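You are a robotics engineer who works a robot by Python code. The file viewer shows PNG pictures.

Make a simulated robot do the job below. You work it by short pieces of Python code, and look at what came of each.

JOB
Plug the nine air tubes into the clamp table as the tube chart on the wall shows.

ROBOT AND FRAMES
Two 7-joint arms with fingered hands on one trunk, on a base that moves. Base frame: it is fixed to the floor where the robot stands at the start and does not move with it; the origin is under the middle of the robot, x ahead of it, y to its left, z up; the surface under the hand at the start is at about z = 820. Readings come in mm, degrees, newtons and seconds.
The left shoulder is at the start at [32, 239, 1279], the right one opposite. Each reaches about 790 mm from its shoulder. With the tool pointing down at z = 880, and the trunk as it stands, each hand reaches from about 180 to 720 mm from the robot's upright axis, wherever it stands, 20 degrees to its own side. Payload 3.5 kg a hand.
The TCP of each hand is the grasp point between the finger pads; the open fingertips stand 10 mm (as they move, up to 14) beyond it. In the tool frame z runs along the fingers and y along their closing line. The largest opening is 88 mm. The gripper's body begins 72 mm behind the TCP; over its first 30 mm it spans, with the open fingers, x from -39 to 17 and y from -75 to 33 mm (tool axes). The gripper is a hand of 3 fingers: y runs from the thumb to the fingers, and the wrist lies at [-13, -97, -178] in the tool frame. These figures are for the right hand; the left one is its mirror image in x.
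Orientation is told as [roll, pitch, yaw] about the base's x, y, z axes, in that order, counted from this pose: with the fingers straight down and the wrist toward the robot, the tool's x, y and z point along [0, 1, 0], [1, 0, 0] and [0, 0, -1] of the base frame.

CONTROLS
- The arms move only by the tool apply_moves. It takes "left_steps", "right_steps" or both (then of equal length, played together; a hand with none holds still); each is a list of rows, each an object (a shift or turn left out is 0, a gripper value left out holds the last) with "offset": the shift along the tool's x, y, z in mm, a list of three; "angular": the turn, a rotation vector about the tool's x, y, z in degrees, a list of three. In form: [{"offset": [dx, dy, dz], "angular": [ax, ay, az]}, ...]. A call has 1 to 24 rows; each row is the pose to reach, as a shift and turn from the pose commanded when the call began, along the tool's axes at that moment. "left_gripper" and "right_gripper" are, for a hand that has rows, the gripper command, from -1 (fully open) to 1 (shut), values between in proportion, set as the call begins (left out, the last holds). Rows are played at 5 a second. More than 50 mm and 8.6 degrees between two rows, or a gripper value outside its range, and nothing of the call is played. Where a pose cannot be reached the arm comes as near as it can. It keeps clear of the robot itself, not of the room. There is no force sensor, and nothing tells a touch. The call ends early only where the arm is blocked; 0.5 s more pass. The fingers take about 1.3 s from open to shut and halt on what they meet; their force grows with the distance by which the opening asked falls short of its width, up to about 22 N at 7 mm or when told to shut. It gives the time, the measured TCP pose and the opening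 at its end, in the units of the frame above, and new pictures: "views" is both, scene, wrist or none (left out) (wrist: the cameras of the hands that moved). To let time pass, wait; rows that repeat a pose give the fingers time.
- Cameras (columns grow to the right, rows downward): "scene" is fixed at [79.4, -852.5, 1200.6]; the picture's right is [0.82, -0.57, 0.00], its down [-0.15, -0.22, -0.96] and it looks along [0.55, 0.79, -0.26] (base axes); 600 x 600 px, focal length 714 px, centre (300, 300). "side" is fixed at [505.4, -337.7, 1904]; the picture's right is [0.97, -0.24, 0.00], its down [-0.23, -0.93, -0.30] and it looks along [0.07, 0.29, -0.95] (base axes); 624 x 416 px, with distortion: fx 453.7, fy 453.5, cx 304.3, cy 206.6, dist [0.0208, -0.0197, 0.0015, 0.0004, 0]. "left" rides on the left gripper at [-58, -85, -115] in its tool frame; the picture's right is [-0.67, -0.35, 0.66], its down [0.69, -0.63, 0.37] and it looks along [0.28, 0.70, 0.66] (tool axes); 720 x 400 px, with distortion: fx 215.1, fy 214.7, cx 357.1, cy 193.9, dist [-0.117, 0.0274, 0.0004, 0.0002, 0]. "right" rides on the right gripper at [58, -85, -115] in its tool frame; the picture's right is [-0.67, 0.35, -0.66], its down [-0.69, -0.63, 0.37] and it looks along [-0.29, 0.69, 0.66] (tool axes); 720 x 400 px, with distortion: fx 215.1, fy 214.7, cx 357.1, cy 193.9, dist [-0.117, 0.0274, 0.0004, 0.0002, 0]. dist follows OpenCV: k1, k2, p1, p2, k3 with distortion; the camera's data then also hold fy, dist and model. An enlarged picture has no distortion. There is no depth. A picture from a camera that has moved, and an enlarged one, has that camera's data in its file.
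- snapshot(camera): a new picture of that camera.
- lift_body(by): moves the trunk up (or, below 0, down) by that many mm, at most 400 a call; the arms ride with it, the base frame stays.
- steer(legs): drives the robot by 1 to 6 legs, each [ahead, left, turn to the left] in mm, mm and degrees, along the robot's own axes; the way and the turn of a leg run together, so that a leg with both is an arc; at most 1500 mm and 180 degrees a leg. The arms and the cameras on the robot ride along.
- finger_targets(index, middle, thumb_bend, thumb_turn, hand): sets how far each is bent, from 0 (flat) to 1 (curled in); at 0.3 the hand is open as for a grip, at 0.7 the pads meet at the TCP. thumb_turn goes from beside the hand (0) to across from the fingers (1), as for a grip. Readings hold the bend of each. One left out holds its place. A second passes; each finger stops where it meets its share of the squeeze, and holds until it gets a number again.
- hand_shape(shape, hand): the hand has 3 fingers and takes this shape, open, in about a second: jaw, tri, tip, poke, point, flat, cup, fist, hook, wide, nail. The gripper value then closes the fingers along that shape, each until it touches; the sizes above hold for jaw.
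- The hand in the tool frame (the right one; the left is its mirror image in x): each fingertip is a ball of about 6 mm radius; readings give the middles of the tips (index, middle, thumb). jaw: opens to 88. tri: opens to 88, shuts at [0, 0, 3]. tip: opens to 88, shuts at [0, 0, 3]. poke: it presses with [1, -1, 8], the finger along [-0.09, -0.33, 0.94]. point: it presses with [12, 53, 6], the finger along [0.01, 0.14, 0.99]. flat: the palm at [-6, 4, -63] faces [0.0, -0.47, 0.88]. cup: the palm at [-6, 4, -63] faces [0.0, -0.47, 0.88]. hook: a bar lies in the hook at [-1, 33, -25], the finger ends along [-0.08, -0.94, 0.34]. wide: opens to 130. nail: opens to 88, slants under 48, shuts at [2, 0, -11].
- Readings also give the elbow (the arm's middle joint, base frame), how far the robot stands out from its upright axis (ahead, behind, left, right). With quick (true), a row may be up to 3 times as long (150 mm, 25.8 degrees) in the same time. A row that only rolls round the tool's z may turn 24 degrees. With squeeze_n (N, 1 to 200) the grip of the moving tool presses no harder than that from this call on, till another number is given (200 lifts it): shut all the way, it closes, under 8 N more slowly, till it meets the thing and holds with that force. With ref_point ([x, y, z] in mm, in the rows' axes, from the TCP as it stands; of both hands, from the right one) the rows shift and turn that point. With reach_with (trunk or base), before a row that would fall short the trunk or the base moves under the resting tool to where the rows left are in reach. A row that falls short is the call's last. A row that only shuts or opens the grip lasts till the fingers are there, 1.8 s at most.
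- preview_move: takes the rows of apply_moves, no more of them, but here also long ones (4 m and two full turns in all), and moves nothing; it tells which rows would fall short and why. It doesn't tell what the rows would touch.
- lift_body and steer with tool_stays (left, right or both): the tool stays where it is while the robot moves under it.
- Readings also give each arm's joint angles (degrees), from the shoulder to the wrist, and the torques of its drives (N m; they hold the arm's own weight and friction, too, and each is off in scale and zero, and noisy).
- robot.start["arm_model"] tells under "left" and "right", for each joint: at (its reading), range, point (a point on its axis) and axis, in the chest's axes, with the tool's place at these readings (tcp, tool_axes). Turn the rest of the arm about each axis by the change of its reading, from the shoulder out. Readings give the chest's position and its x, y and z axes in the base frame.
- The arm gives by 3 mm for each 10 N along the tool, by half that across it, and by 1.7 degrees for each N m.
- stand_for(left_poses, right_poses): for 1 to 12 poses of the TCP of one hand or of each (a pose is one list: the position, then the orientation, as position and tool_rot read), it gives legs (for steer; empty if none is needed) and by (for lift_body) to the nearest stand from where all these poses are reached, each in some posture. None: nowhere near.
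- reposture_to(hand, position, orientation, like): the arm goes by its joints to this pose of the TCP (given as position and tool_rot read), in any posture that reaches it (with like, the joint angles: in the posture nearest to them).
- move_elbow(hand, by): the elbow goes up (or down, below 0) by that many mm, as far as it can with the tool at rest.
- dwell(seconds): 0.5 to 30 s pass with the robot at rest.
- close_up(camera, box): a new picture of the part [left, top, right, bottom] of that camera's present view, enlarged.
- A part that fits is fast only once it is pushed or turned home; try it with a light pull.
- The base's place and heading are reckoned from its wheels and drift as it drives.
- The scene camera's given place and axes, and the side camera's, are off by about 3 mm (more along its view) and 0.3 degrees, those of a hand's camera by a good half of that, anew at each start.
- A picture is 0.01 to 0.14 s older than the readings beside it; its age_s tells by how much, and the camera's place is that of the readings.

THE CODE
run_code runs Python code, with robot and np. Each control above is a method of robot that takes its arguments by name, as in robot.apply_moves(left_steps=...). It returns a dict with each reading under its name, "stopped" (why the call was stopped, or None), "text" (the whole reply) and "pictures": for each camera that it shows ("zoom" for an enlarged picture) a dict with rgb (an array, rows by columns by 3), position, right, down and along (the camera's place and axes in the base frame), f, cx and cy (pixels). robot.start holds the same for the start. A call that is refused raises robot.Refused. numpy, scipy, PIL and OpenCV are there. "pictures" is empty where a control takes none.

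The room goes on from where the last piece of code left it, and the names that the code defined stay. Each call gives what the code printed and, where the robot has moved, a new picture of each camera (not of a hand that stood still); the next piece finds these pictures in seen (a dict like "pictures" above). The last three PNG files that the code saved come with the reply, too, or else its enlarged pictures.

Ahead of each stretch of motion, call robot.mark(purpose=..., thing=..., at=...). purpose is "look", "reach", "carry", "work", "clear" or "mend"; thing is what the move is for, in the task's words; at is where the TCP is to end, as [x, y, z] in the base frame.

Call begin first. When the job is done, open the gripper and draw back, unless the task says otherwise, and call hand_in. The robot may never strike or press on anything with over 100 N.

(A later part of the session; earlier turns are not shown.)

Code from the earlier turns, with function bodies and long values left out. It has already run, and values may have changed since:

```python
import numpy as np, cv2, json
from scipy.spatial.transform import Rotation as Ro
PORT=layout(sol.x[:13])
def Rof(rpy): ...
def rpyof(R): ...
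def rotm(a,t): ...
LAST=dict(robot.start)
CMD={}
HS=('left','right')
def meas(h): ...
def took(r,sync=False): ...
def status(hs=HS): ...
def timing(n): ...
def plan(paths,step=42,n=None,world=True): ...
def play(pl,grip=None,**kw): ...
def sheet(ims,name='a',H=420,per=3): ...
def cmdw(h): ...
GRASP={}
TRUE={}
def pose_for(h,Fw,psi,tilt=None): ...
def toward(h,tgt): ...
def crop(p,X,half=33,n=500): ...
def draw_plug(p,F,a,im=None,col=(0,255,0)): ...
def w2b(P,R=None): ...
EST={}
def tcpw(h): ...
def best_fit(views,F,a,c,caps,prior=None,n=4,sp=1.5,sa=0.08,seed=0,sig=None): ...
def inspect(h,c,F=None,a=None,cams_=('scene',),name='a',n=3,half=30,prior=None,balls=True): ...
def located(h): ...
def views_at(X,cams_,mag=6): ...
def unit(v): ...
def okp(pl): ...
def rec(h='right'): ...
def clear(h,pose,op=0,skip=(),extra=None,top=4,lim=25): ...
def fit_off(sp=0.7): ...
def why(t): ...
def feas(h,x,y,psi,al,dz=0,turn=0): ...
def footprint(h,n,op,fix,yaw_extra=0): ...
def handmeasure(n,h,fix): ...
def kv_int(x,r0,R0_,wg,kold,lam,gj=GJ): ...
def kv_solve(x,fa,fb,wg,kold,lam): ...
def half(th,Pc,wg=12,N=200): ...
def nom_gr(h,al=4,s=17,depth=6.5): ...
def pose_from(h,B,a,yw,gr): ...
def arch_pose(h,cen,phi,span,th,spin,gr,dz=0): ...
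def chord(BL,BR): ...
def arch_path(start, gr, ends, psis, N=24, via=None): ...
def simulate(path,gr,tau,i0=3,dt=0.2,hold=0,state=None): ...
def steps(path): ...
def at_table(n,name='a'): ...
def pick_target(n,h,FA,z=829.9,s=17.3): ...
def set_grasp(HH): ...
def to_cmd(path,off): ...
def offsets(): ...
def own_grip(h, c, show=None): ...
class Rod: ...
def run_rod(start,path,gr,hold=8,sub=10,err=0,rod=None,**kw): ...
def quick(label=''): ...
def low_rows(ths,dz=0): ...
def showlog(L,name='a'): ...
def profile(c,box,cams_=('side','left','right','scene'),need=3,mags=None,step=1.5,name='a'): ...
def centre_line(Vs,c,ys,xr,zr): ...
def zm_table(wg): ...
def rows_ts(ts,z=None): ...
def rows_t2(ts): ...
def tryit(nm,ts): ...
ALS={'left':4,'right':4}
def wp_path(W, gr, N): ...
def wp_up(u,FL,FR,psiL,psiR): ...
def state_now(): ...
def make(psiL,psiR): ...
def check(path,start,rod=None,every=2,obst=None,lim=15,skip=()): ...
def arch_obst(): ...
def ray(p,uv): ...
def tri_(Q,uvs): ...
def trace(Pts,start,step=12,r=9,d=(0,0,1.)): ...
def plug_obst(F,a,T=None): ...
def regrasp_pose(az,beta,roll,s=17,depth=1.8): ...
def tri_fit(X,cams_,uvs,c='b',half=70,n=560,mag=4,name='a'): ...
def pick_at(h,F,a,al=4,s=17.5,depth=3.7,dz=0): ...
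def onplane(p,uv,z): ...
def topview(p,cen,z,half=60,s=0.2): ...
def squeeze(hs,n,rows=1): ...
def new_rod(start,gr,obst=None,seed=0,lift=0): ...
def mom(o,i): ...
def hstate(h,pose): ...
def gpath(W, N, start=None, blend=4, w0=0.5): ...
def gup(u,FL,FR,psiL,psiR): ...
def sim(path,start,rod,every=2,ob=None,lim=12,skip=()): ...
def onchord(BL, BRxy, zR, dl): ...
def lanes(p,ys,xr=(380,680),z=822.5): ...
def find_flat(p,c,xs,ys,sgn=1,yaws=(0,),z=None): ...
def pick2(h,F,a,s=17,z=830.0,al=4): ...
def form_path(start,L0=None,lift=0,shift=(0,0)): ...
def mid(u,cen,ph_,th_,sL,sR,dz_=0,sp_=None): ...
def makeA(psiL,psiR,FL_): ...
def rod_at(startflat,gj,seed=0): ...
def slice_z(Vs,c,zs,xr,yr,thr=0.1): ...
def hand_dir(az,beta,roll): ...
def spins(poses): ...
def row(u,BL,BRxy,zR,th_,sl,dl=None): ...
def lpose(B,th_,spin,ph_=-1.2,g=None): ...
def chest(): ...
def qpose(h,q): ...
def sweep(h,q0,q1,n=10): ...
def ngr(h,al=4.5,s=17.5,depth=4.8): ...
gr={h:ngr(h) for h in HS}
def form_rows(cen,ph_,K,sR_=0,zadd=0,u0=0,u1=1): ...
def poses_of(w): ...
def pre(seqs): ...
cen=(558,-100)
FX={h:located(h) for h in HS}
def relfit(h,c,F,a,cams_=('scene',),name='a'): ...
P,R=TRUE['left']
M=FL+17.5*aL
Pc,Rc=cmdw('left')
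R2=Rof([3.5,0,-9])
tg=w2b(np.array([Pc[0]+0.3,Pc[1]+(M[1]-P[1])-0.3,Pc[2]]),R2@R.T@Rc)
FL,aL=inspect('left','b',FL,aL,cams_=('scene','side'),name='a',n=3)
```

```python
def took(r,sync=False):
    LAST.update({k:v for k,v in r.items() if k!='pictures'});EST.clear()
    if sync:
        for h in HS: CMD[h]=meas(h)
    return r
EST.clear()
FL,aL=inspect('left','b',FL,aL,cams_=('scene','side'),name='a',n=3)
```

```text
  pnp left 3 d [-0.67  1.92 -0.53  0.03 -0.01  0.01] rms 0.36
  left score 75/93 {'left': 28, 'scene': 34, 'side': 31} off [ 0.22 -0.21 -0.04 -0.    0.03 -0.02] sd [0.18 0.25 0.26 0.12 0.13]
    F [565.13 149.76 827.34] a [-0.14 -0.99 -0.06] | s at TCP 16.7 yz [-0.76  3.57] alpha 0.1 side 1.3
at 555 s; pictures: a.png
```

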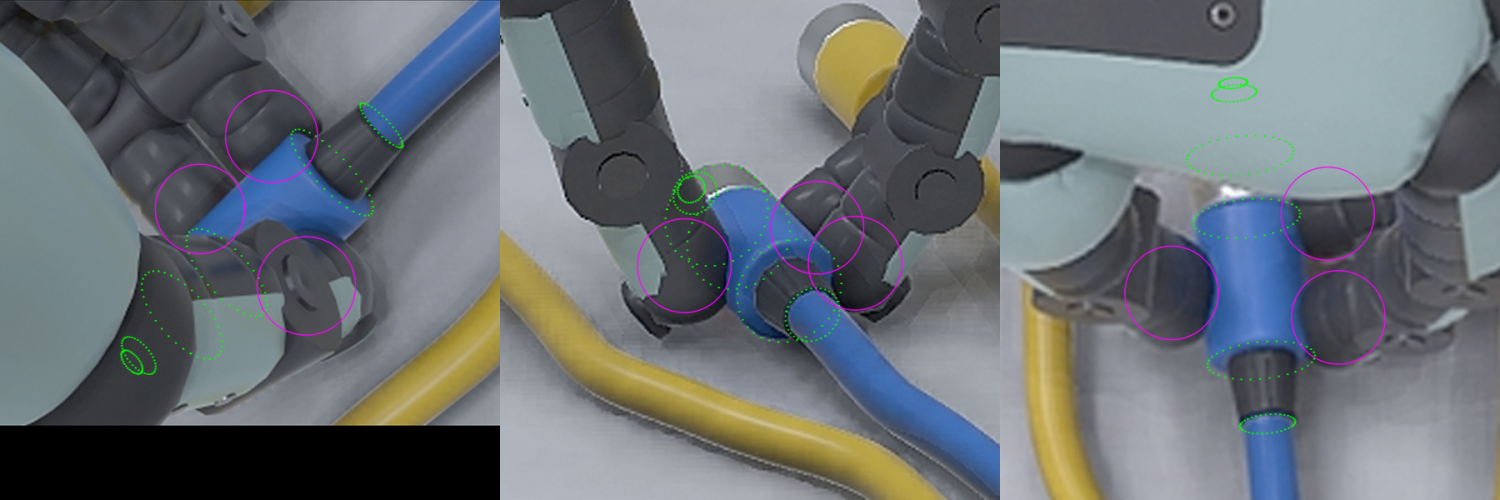

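```python
for psi in (35,40,45,50,55,60,70): print(psi,clear('left',pose_for('left',PORT['2b'],psi),top=4))
gr['left']=GRASP['left'];gr['right']=ngr('right',6,17.8,5);GRASP['right']=gr['right'];ALS['right']=6
for psiL,psiR in ((50,60),(50,66),(55,66),(55,72)):
    K=psiL-psiR+71
    for sR_ in (-15,):
        Wf=form_rows(cen,0,K,sR_,30)[::3];flat=poses_of(mid(0,[*cen,826],0,0,0,0,0,436))
        Wc=[mid(0,[590,-70,930],-4,62,K+5,5),mid(0,[660,5,965],-15,82,K+14,14),gup(0,[790,140,935],[712,-25,935],psiL+6,psiR-3),gup(0,PORT['2b']+[0,0,17],PORT['Ab']+[0,0,17],psiL,psiR),gup(0,PORT['2b']+[0,0,-9],PORT['Ab']+[0,0,-9],psiL,psiR)]
        S=[flat]+[poses_of(w) for w in Wf+Wc];print(psiL,psiR,'K',K,'sR',sR_,pre({h:[s_[h] for s_ in S] for h in HS}),clear('right',pose_for('right',PORT['Ab'],psiR),top=3))
```

```text
35 [(-0.3, 'wrist', 'plate'), (1.4, 'middle', 'clamp2'), (1.7, 'palm', 'clamp1'), (1.9, 'wrist', 'table')]
40 [(1.5, 'middle', 'clamp2'), (1.9, 'wrist', 'table'), (2.3, 'wrist', 'plate'), (2.9, 'thumb', 'clamp2')]
45 [(1.5, 'middle', 'clamp2'), (1.9, 'wrist', 'table'), (2.8, 'thumb', 'clamp2'), (4.2, 'wrist', 'plate')]
50 [(1.5, 'middle', 'clamp2'), (1.9, 'wrist', 'table'), (2.6, 'thumb', 'clamp2'), (6.0, 'wrist', 'plate')]
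55 [(1.5, 'middle', 'clamp2'), (1.9, 'wrist', 'table'), (2.5, 'thumb', 'clamp2'), (4.5, 'palm', 'clamp2')]
60 [(-0.5, 'palm', 'clamp2'), (1.5, 'middle', 'clamp2'), (1.9, 'wrist', 'table'), (2.4, 'thumb', 'clamp2')]
70 [(-8.4, 'palm', 'clamp2'), (1.5, 'middle', 'clamp2'), (1.9, 'wrist', 'table'), (2.4, 'thumb', 'clamp2')]
50 60 K 61 sR -15 {'left': 'ok', 'right': 'ok'} [(0.3, 'palm', 'valve'), (2.3, 'middle', 'valve'), (9.1, 'thumb', 'valve')]
50 66 K 55 sR -15 {'left': 'r11 body 21.0', 'right': 'ok'} [(0.8, 'palm', 'valve'), (2.3, 'middle', 'valve'), (9.1, 'thumb', 'valve')]
55 66 K 60 sR -15 {'left': 'r10 joint 7 a 17.0', 'right': 'ok'} [(0.8, 'palm', 'valve'), (2.3, 'middle', 'valve'), (9.1, 'thumb', 'valve')]
55 72 K 54 sR -15 {'left': 'r10 joint 7 a 17.0', 'right': 'ok'} [(1.0, 'palm', 'valve'), (2.3, 'middle', 'valve'), (9.1, 'thumb', 'valve')]
at 555 s; pictures: scene, side
```

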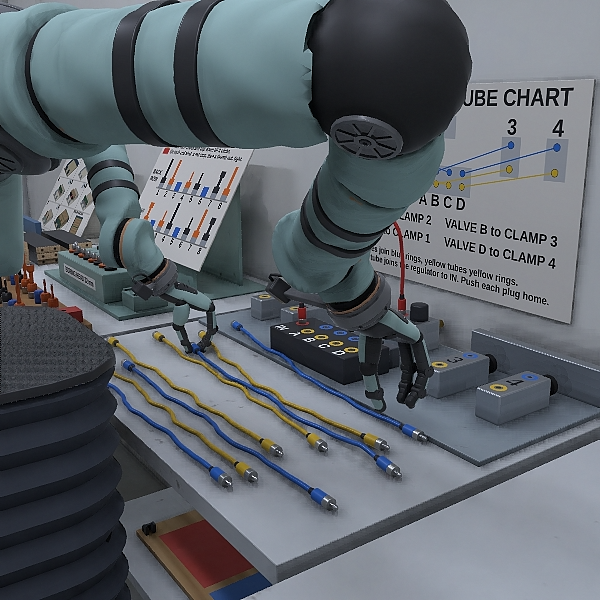

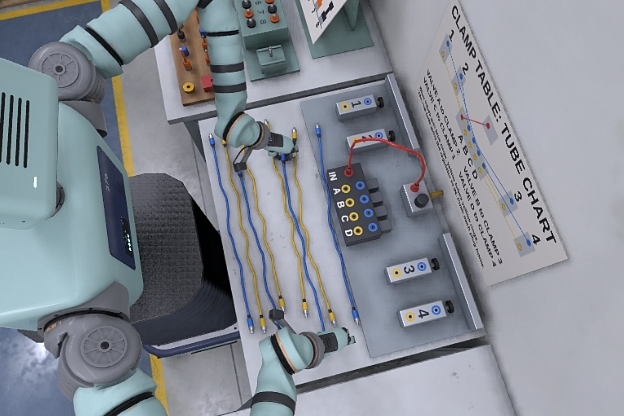

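```python
P,R=TRUE['left'];Pc,Rc=cmdw('left');M=FL+17.8*aL
R2=Rof([7,0,-8.5]);tg=w2b(np.array([Pc[0],Pc[1]+(M[1]-P[1])+0.4,Pc[2]]),R2@R.T@Rc)
play({'left':[tg]*3},grip={'left':0.62},squeeze_n=6)
squeeze(['left'],6);squeeze(['left'],16,2)
FL,aL=inspect('left','b',FL,aL,cams_=('scene','side'),name='a',n=3)
```

```text
squeeze 6 left open 5.9 tips [[-4.7, 9.9, 5.3], [9.2, 9.5, 3.2], [0.4, -13.5, 2.9]] pos [562.9, 131.4, 831.7] [('left_bend', [0.64, 0.67, 0.65, 1.0])] time_s: 557.4
 squeeze 16 left open 6.8 tips [[-2.4, 7.8, 3.2], [8.2, 7.9, 3.4], [-0.1, -11.3, 2.5]] pos [562.5, 132.5, 830.3] [('left_bend', [0.68, 0.69, 0.65, 1.0])] time_s: 558.3
  pnp left 3 d [-0.13  0.89  0.64 -0.02 -0.02  0.03] rms 0.16
  left score 60/79 {'left': 26, 'scene': 33, 'side': 20} off [-0.47  0.27 -0.01  0.01  0.03  0.06] sd [0.22 0.26 0.27 0.2  0.2 ]
    F [560.88 151.24 827.6 ] a [ 0.02 -1.   -0.07] | s at TCP 18.1 yz [-2.3   3.87] alpha 3.0 side 9.9
at 559 s; pictures: scene, left, side, a.png
```

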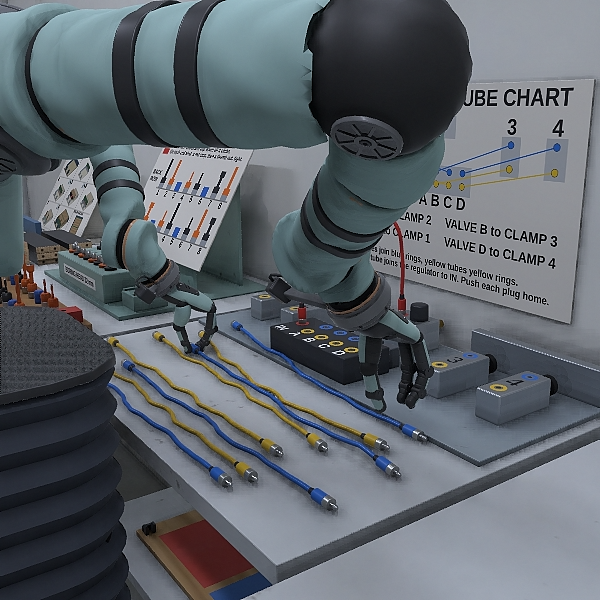

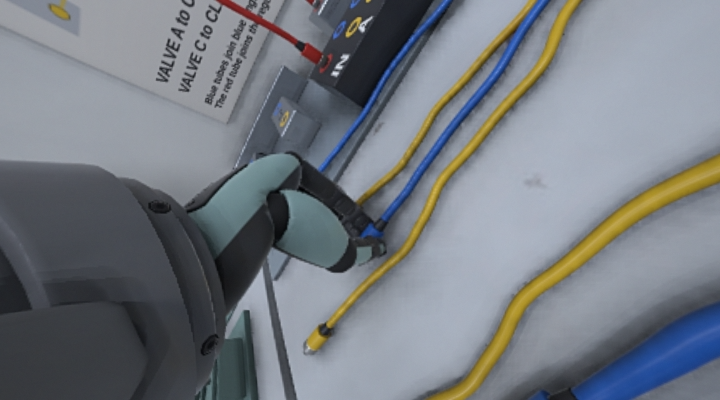

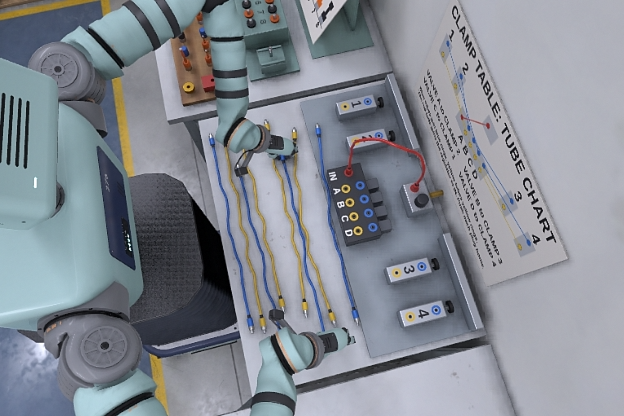

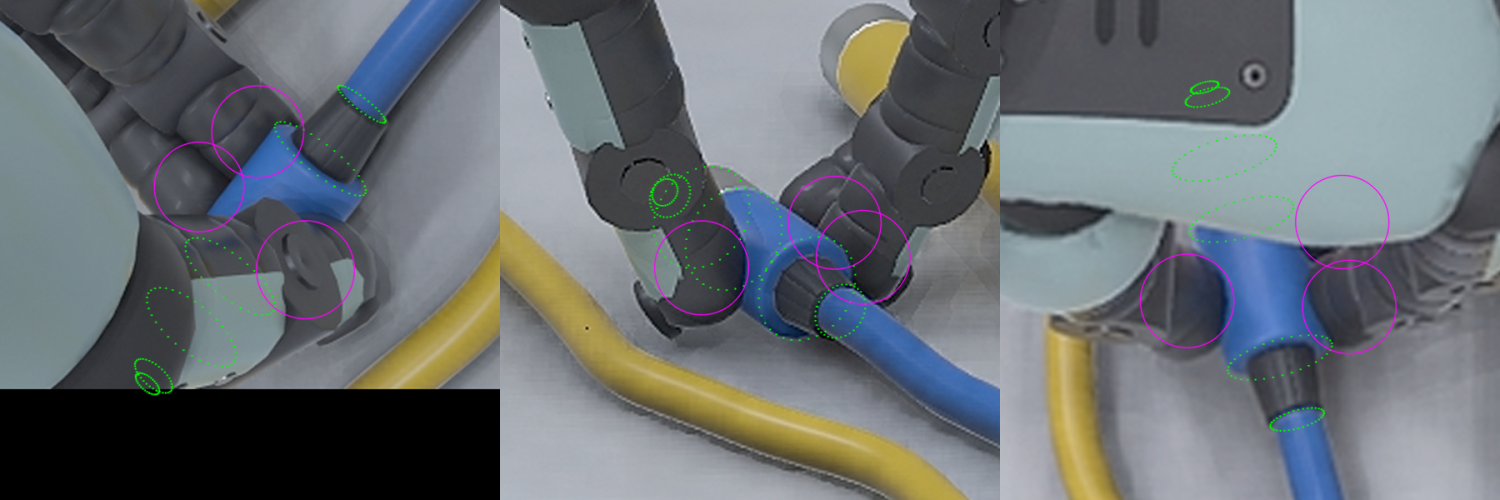

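```python
P,R=TRUE['left'];Pc,Rc=cmdw('left');print(P,Pc)
R2=Rof([7.5,0,-5.5]);tg=w2b(np.array([Pc[0],Pc[1],Pc[2]+1.9]),R2@R.T@Rc)
play({'left':[tg]*3},grip={'left':0.62},squeeze_n=6);rec('left');print(LAST['left_fingertips'])
FL,aL,d=relfit('left','b',FL,unit(np.array([-0.1,-1,-0.07])),cams_=('scene','side'))
```

```text
[563.51 132.38 830.18] [563.77 131.51 828.8 ]
   t 559.6 err [-1.6 -0.2  1.5] rot [7.8, -0.1, -5.2] tq [11.51, 3.36, 4.0, 0.27, -0.3, -0.23, -0.01] open 13.6
[[-0.2, 11.8, 4.4], [9.8, 11.9, 2.6], [0.0, -17.2, 2.8]]
  left score 81/105 s17.5 in tool [ 1.4 -0.6  5.5] a [-1.    0.04 -0.05] tcp [562.97 132.36 831.67]
at 560 s; pictures: scene, left, side, a.png
```

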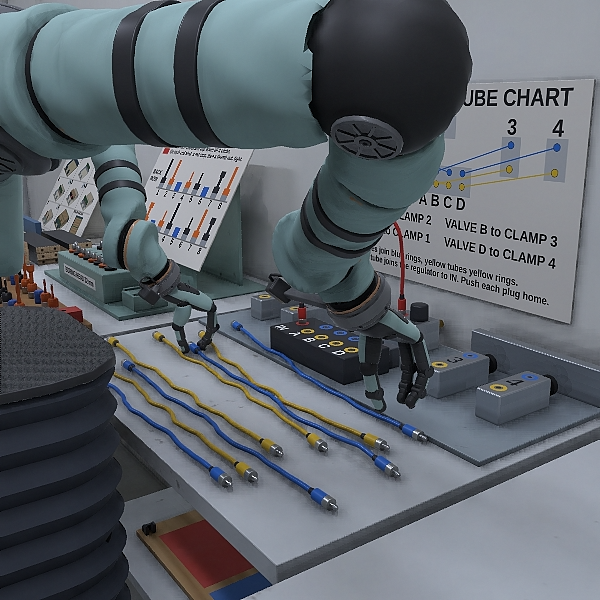

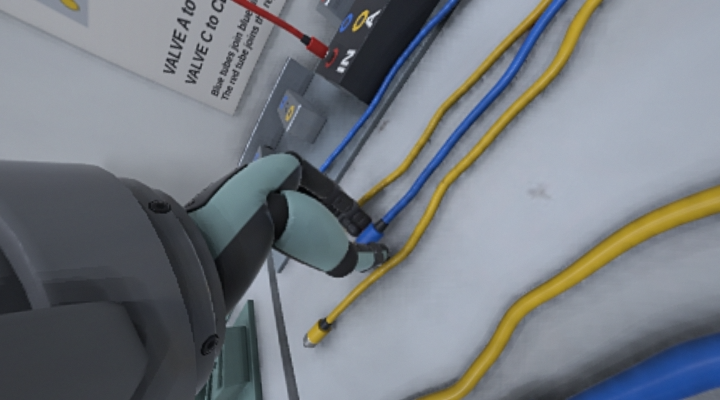

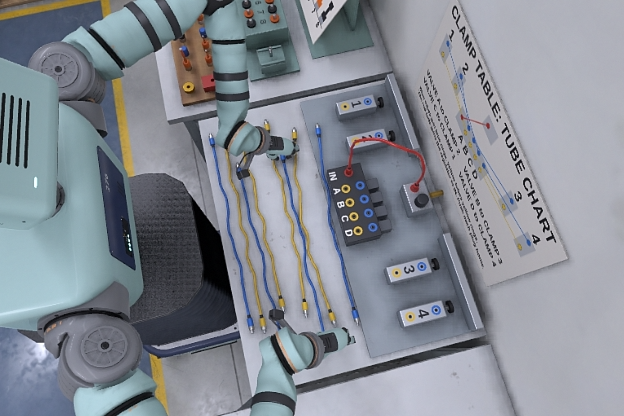

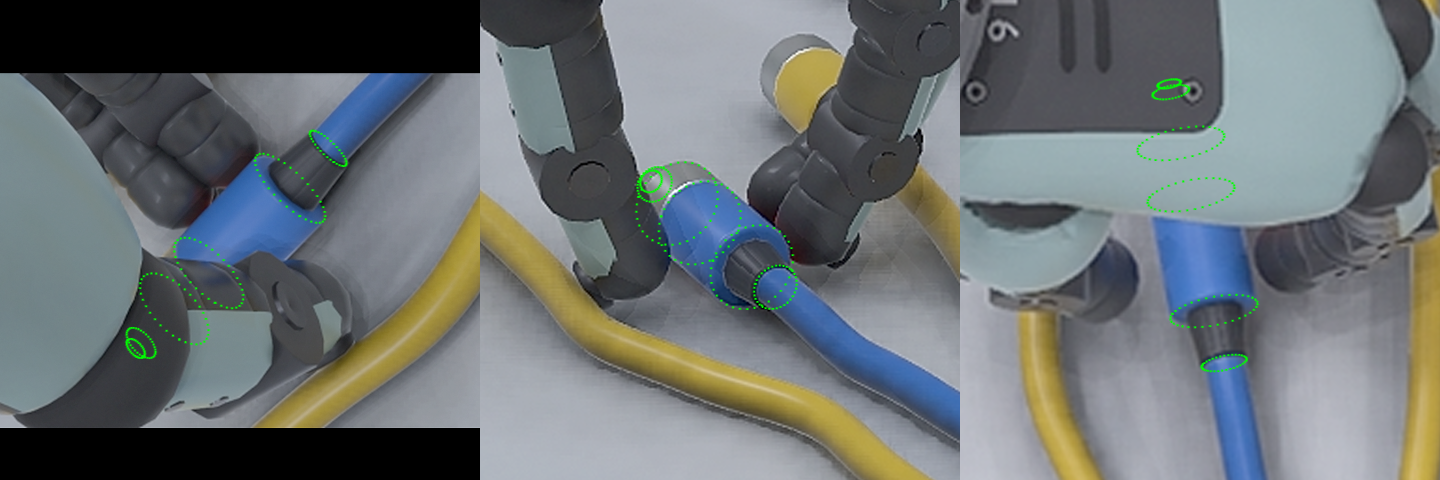

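```python
P,R=TRUE['left'];Pc,Rc=cmdw('left');M=FL+17.5*aL;R2=Rof([6.2,0,-3.5]);Rn=R2@R.T@Rc;dP=np.array([M[0]-P[0]+0.3,M[1]-P[1]+0.45,0])
play({'left':[w2b(Pc+[0,0,3.5],Rc),w2b(Pc+dP+[0,0,3.5],Rn),w2b(Pc+dP+[0,0,3.5],Rn),w2b(Pc+dP+[0,0,-0.2],Rn)]},grip={'left':0.6});rec('left');print(LAST['left_fingertips'])
squeeze(['left'],6);squeeze(['left'],16,2)
FL,aL=inspect('left','b',FL,aL,cams_=('scene','side'),name='a',n=3)
```

```text
t 561.0 err [-0.7  0.4  1. ] rot [6.2, -0.1, -3.7] tq [10.96, 3.35, 4.35, 0.43, -0.24, -0.33, 0.05] open 16.7
[[-5.3, 15.1, 3.9], [9.2, 15.1, 3.5], [-1.0, -16.2, 3.3]]
 squeeze 6 left open 5.2 tips [[-5.5, 10.3, 3.9], [8.9, 11.3, 4.2], [0.2, -11.1, 3.4]] pos [562.3, 135.0, 831.9] [('left_bend', [0.66, 0.65, 0.67, 1.0])] time_s: 561.9
 squeeze 16 left open 4.1 tips [[-4.8, 9.2, 3.9], [10.4, 9.6, 3.2], [0.6, -9.7, 2.7]] pos [562.3, 135.0, 832.1] [('left_bend', [0.66, 0.66, 0.68, 1.0])] time_s: 562.9
  pnp left 4 d [ 0.37  1.12  0.14 -0.03  0.01  0.05] rms 0.23
  left score 70/88 {'left': 29, 'scene': 35, 'side': 24} off [-0.12 -0.    0.01  0.04 -0.04  0.09] sd [0.18 0.2  0.24 0.13 0.15]
    F [565.36 152.18 827.38] a [-0.11 -0.99 -0.07] | s at TCP 16.2 yz [-0.29  5.36] alpha 2.4 side -2.5
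at 563 s; pictures: scene, left, side, a.png
```

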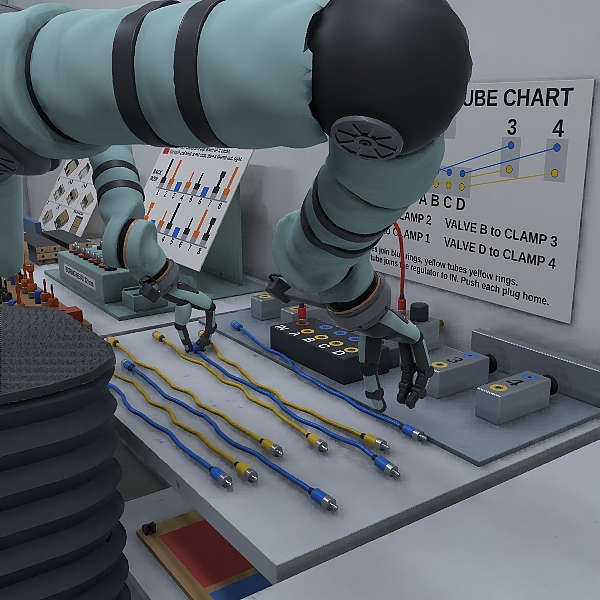

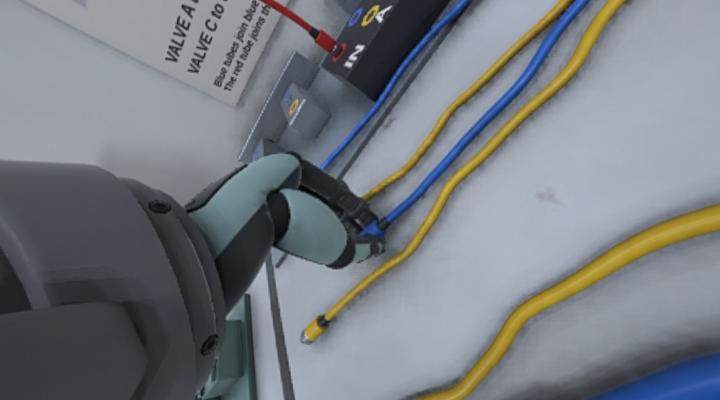

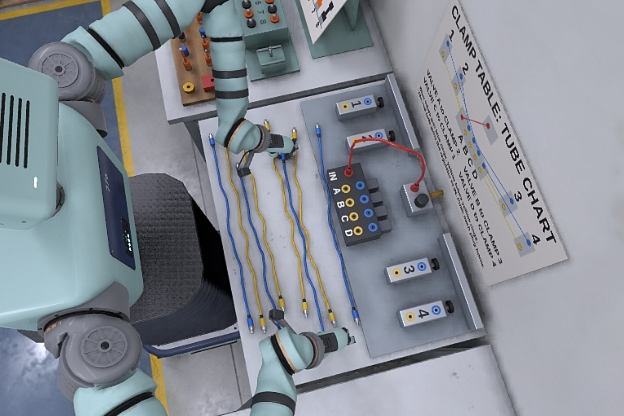

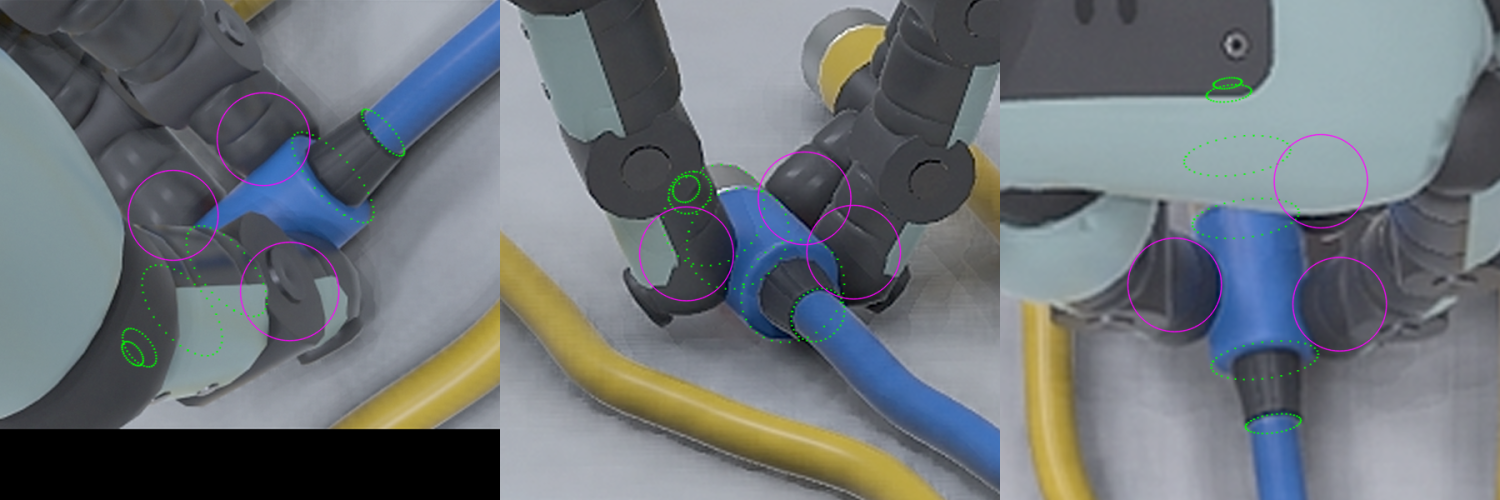

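```python
gr['left']=GRASP['left']
for psiL,psiR in ((40,60),(42,62),(45,64)):
    K=psiL-psiR+71
    Wf=form_rows(cen,0,K,-15,30)[::3];flat=poses_of(mid(0,[*cen,826],0,0,0,0,0,436))
    Wc=[mid(0,[590,-70,930],-4,62,K-5,-5),mid(0,[660,5,965],-15,82,K+10,10),gup(0,[790,140,935],[712,-25,935],psiL+4,psiR-5),gup(0,PORT['2b']+[0,0,17],PORT['Ab']+[0,0,17],psiL,psiR),gup(0,PORT['2b']+[0,0,-9],PORT['Ab']+[0,0,-9],psiL,psiR)]
    S=[flat]+[poses_of(w) for w in Wf+Wc];print(psiL,psiR,'K',K,pre({h:[s_[h] for s_ in S] for h in HS}),clear('left',pose_for('left',PORT['2b'],psiL),top=4))
K=51;offL=offsets()['left'];B0,a0=hstate('left',TRUE['left']);print(B0,a0)
def yawof(a): return np.degrees(np.arctan2(a[0],-a[1]))
seq=[lpose(B0+np.array([0,-1.5*u,36*min(1,u*1.25)**0.8]),np.degrees(np.arcsin(a0[2]))*(1-u)-8*u,K*u**1.2,yawof(a0)*(1-u)) for u in timing(10)]
print([clear('left',q,top=1,lim=30) for q in seq[1::2]],np.degrees(Ro.from_matrix(seq[0][1]@TRUE['left'][1].T).magnitude()))
```

```text
40 60 K 51 {'left': 'ok', 'right': 'ok'} [(0.4, 'middle', 'clamp2'), (2.8, 'palm', 'clamp1'), (4.7, 'middle', 'clamp1'), (6.3, 'thumb', 'clamp2')]
42 62 K 51 {'left': 'ok', 'right': 'ok'} [(0.4, 'middle', 'clamp2'), (3.7, 'palm', 'clamp1'), (5.5, 'middle', 'clamp1'), (6.3, 'thumb', 'clamp2')]
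45 64 K 52 {'left': 'ok', 'right': 'ok'} [(0.4, 'middle', 'clamp2'), (5.2, 'palm', 'clamp1'), (6.3, 'thumb', 'clamp2'), (6.7, 'middle', 'clamp1')]
[561.67 118.46 825.16] [-0.11 -0.99 -0.07]
[[(10.8, 'thumb', 'table')], [(19.0, 'thumb', 'table')], [(26.1, 'thumb', 'table')], [], [(26.4, 'camera', 'table')]] 1.9610587851913164
at 563 s; pictures: scene, side
```

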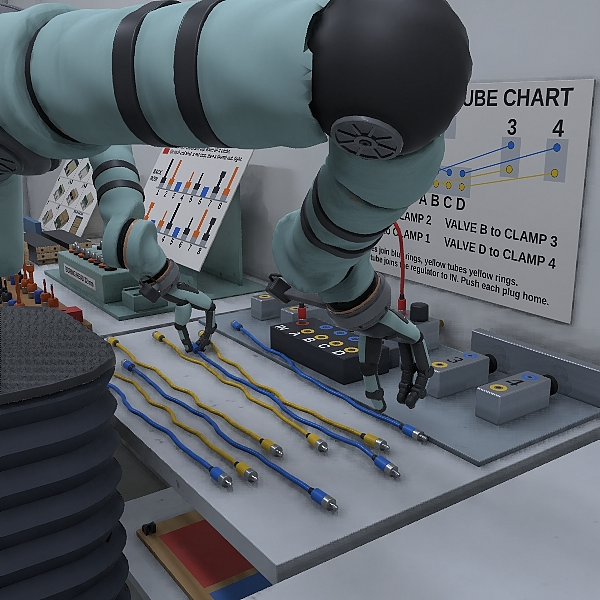

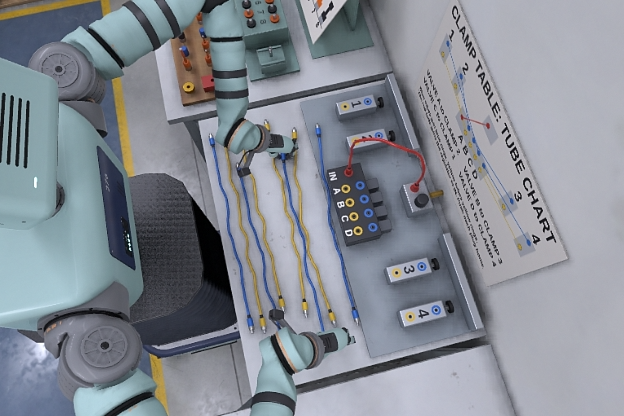

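```python
seq=[lpose(B0+np.array([0,-1.0*u,29*min(1,u*1.25)**0.8]),np.degrees(np.arcsin(a0[2]))*(1-u)-7*u,K*u**1.2,yawof(a0)*(1-u)) for u in timing(10)]
FX['right']=located('right');HvR=(np.array([551,-333,859.]),Rof([-5.5,0,0]))
pl={'left':to_cmd({'left':seq},{'left':offL})['left'],'right':plan({'right':[toward('right',HvR)]},n=10)['right']};ok,t=okp(pl);print(t)
if ok:
    robot.mark(purpose='carry',thing='roll the blue tube so it will lie untwisted between its ports',at=[float(v) for v in pl['left'][-1][0]])
    play(pl);status()
    inspect('left','b',cams_=('scene','side'),name='a',n=2)
    FX['right']=located('right');Vs=views_at(np.array([551,-335,826.]),['right','scene'],6)
    sc_,FR,aR=find_flat(Vs[1:],'b',(545,550,555),(-356,-351,-346));print(sc_,FR,aR)
    FR,aR,d=relfit('right','b',FR,aR,name='b')
```

```text
every row is in reach
t 565.5 stopped None base [159.8, -41.2, -0.0] chest [156.0, -42.0, 1208.7]
  left [553.6, 133.6, 860.0] [9.7, -50.9, -3.7] open 0.0 q [42.5, 47.6, -100.7, 118.3, -9.4, -125.3, 152.8] elbow [375.3, 377.7, 1039.1] cmd [556.35 133.62 859.23] [ 10.23 -50.91  -4.5 ]
  right [550.0, -333.6, 859.6] [-5.6, 0.3, 0.1] open 22.6 q [58.6, 79.7, -91.5, 130.0, 37.1, -70.2, 111.3] elbow [353.5, -548.3, 1195.7] cmd [ 550.74 -333.72  859.66] [-5.5   0.08 -0.01]
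  pnp left 0 d [0. 0. 0. 0. 0. 0.] rms None
  left score 6/7 {'left': 7, 'scene': 0, 'side': 0} off [-0. -0.  0.  0.  0.  0.] sd [18.47  8.    1.58 19.79  1.29]
    F [550.16 149.01 854.45] a [ 0.4  -0.92 -0.03] | s at TCP 16.6 yz [-3.14  5.11] alpha -12.9 side 15.3
24.820332140806325 [ 550.61 -348.53  825.9 ] [0.08 1.   0.  ]
  right score 67/83 s17.5 in tool [ 5.1  0.8 32. ] a [ 0.98  0.01 -0.17] tcp [ 550.29 -333.13  859.26]
at 566 s; pictures: scene, right, left, side, a.png, b.png
```

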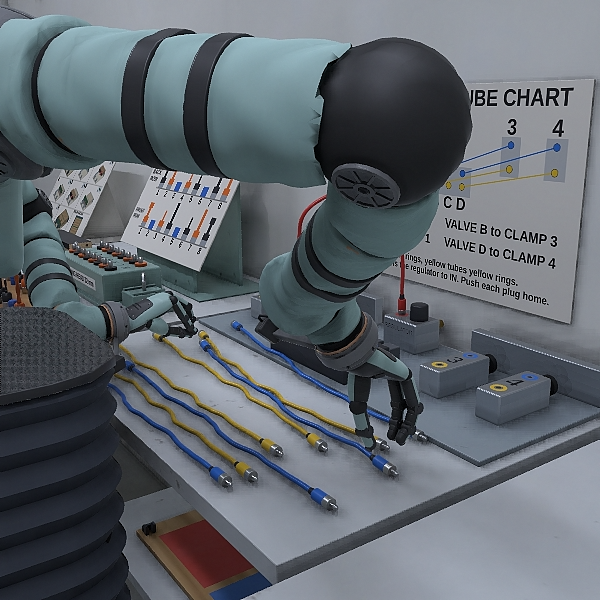

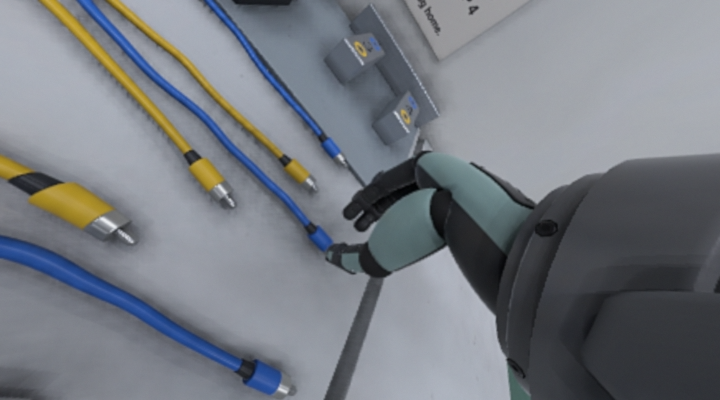

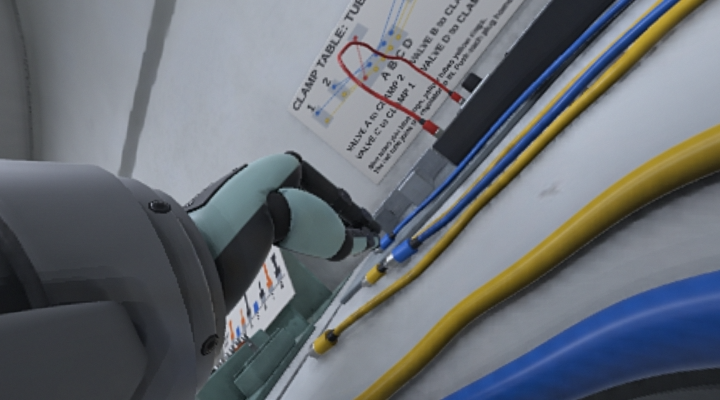

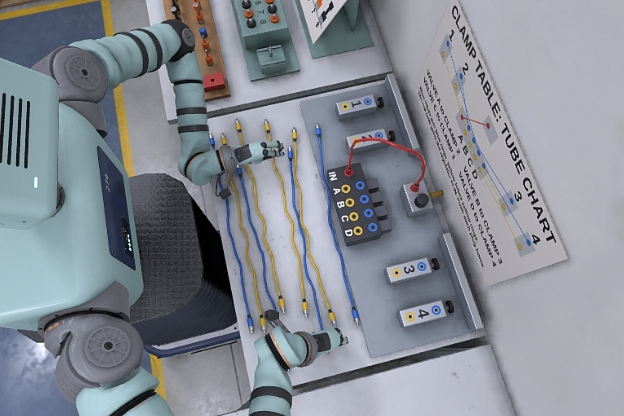

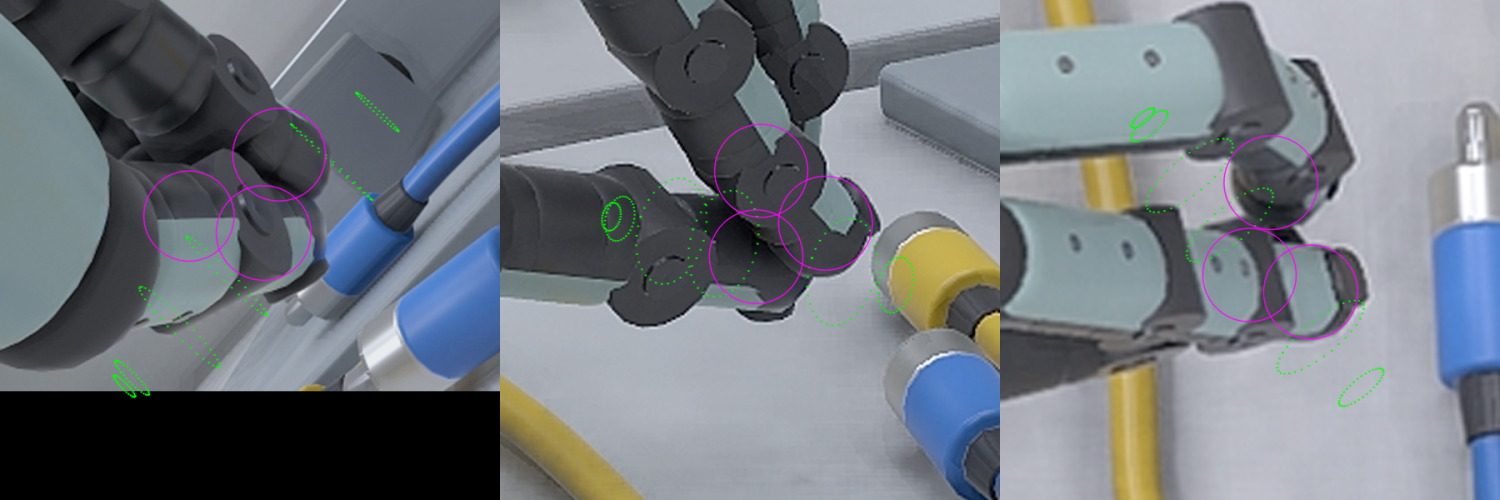

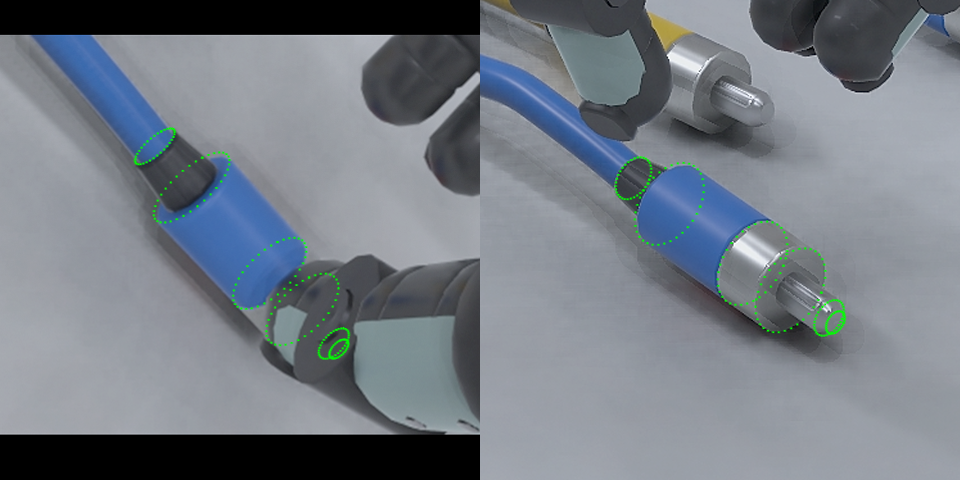

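```python
def fit_free(Vs,c,F,a,n=3,sig=None,caps=None):
    r_=best_fit(Vs,F,a,c,caps,n=n,sig=sig or [0.2]*len(Vs));return r_[1],r_[2],r_[0],r_[3]
Vs=views_at(np.array([587,135,826.]),['side','scene'],6)
sc_,FL,aL=find_flat(Vs[:1],'b',(582,587,592),(146,152,158),sgn=-1);print(sc_,FL,aL)
FL,aL,sc_,nn=fit_free(Vs,'b',FL,aL);print(sc_,nn,FL,aL)
lanes(Vs[0],range(190,70,-10),(525,640))
sheet([draw_plug(crop(v,FL+15*aL,50,560),FL,aL) for v in Vs],'a',H=560);print(FR,aR)
```

```text
12.276135532939522 [585.57 152.13 825.9 ] [-0.19 -0.98 -0.  ]
59.51804924951943 90 [585.8  152.33 828.05] [-0.19 -0.98 -0.09]
190 542y 607y
180 601y 608y
170 603y
160 601y
150 599y
140 539y 583b 597y
130 537y 582b 595y
120 536y 579b 593y
110 537y 578b 590y
100 539y 576b 587y
90 541y 574b 583y
80 544y 574b 581y
[ 550.75 -348.6   825.55] [0.01 1.   0.08]
at 566 s; pictures: a.png
```

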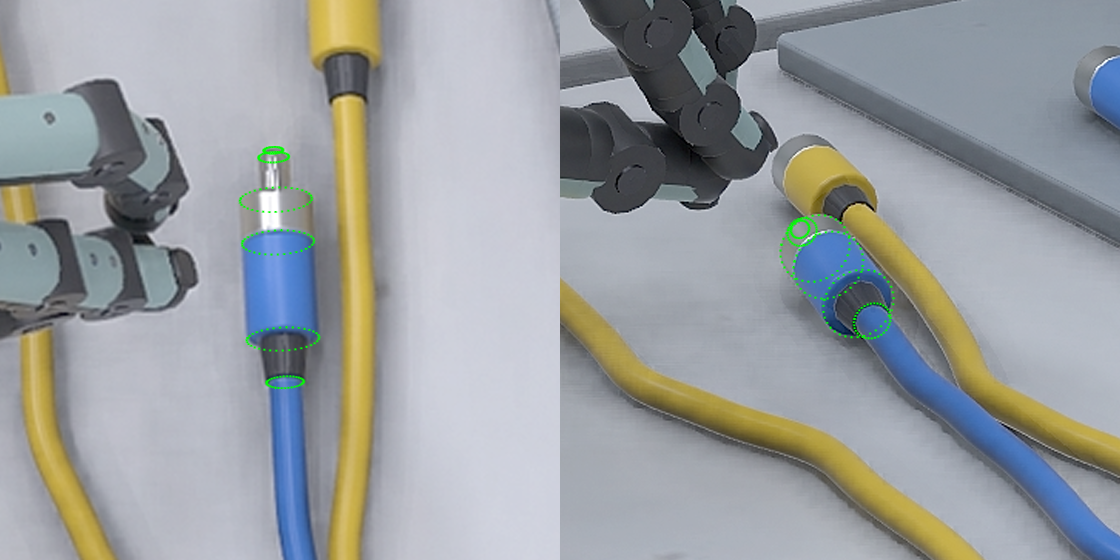

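```python
def rpose(B,th_,spin,ph_=0,g=None):
    g=g or gr['right'];p_=np.radians(ph_);t_=np.radians(th_);a=np.array([-np.sin(p_)*np.cos(t_),np.cos(p_)*np.cos(t_),np.sin(t_)])
    return pose_from('right',np.array(B,float),a,rotm(a,np.radians(-spin))@[np.cos(p_),np.sin(p_),0],g)
gr={'left':ngr('left',3,18.5,3.8),'right':ngr('right',5,18.5,3.8)};GRASP.update(gr);ALS.update(left=3,right=5)
for K in (30,35,40,45):
    psiL=38;psiR=min(68,psiL+71-K)
    roll=[rpose([551,-315,828+12*u],4*(1-u),-K*u) for u in (0,0.5,1)]
    Wf=[mid(0,[560,-99,845],0,14,8,8-K,0,434),mid(0,[560,-99,855],0,31,18,18-K,0,425),mid(0,[562,-99,865],0,46,22,22-K,0,368)]
    Wc=[mid(0,[590,-70,930],-4,62,K-5,-5),mid(0,[660,5,965],-15,82,K+18,18),gup(0,[790,140,935],[712,-25,935],psiL+4,psiR-5),gup(0,PORT['2b']+[0,0,17],PORT['Ab']+[0,0,17],psiL,psiR),gup(0,PORT['2b']+[0,0,-9],PORT['Ab']+[0,0,-9],psiL,psiR)]
    S=[poses_of(w) for w in Wf+Wc];fl=lpose([566,118,826],0,0)
    print(K,psiR,pre({'right':roll+[s_['right'] for s_ in S],'left':[fl]+[s_['left'] for s_ in S]}),clear('right',roll[-1],top=2),clear('right',pose_for('right',PORT['Ab'],psiR),top=4))
```

```text
30 68 {'right': 'ok', 'left': 'ok'} [(7.3, 'index', 'table'), (8.3, 'middle', 'table')] [(-0.0, 'palm', 'valve'), (2.1, 'middle', 'valve'), (9.0, 'thumb', 'valve'), (10.6, 'thumb', 'plug IN')]
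35 68 {'right': 'ok', 'left': 'ok'} [(6.7, 'index', 'table'), (7.7, 'middle', 'table')] [(-0.0, 'palm', 'valve'), (2.1, 'middle', 'valve'), (9.0, 'thumb', 'valve'), (10.6, 'thumb', 'plug IN')]
40 68 {'right': 'ok', 'left': 'ok'} [(6.3, 'index', 'table'), (7.2, 'middle', 'table')] [(-0.0, 'palm', 'valve'), (2.1, 'middle', 'valve'), (9.0, 'thumb', 'valve'), (10.6, 'thumb', 'plug IN')]
45 64 {'right': 'ok', 'left': 'ok'} [(5.9, 'index', 'table'), (6.8, 'middle', 'table')] [(-0.4, 'palm', 'valve'), (2.1, 'middle', 'valve'), (9.0, 'thumb', 'valve'), (12.4, 'thumb', 'plug IN')]
at 566 s; pictures: scene, side
```

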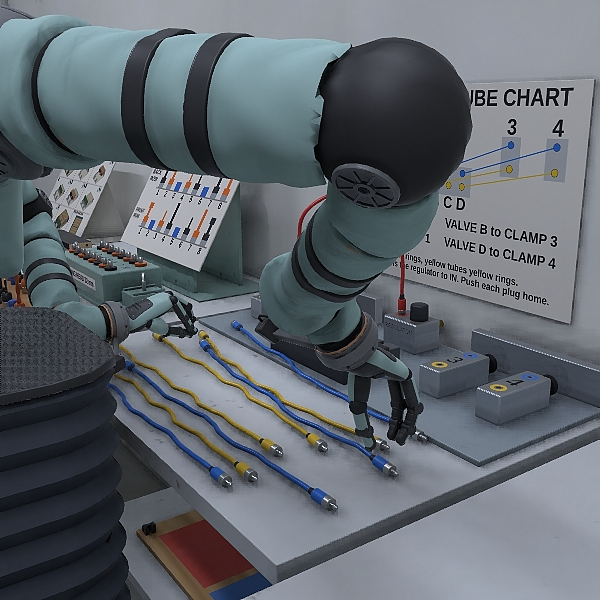

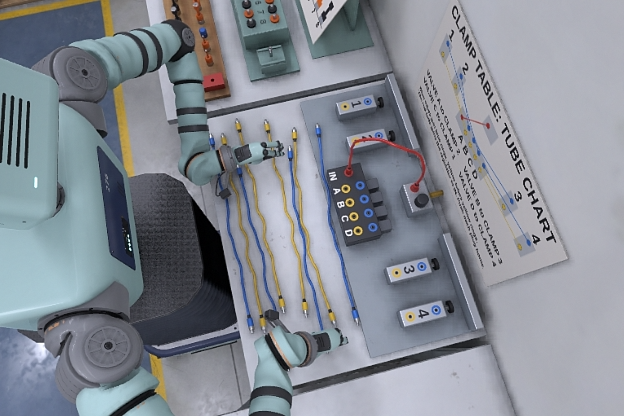

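```python
M=FR+18.3*aR;R=Rof([-1.3,0,np.degrees(np.arctan(-aR[0]/aR[1]))]);TGR=(M-R@[0,-0.3,3.5],R);print(TGR[0],rpyof(R))
TRUE['left']=tcpw('left');HvL=(np.array([578,134,858.]),Rof([3,0,-8]))
pl=plan({'left':[toward('left',HvL)]},step=32);n=len(pl['left'])
pl['right']=plan({'right':[toward('right',(TGR[0]+[0,0,10],R)),toward('right',TGR)]},n=n)['right'];ok,t=okp(pl);print(n,t)
if ok:
    robot.mark(purpose='reach',thing='right plug of the blue tube',at=[float(v) for v in pl['right'][-1][0]])
    play(pl,grip={'left':0.57,'right':0.52},squeeze_n=6);rec('right');print(LAST['right_fingertips'])
    FR,aR,d=relfit('right','b',FR,aR,name='b')
```

```text
[ 551.26 -330.29  830.5 ] [-1.3   0.   -0.67]
11 every row is in reach
   t 568.4 err [1.  1.4 0.3] rot [-1.5, -0.5, -0.3] tq [7.51, 5.67, 2.92, 0.97, -0.23, -0.15, 0.03] open 21.6
[[5.0, 16.0, 3.5], [-7.9, 17.4, 2.3], [0.5, -17.2, 1.8]]
  right score 55/60 s17.5 in tool [-1.3 -1.4  2.5] a [ 1.    0.02 -0.08] tcp [ 552.08 -330.33  829.6 ]
at 568 s; pictures: scene, right, left, side, b.png
```

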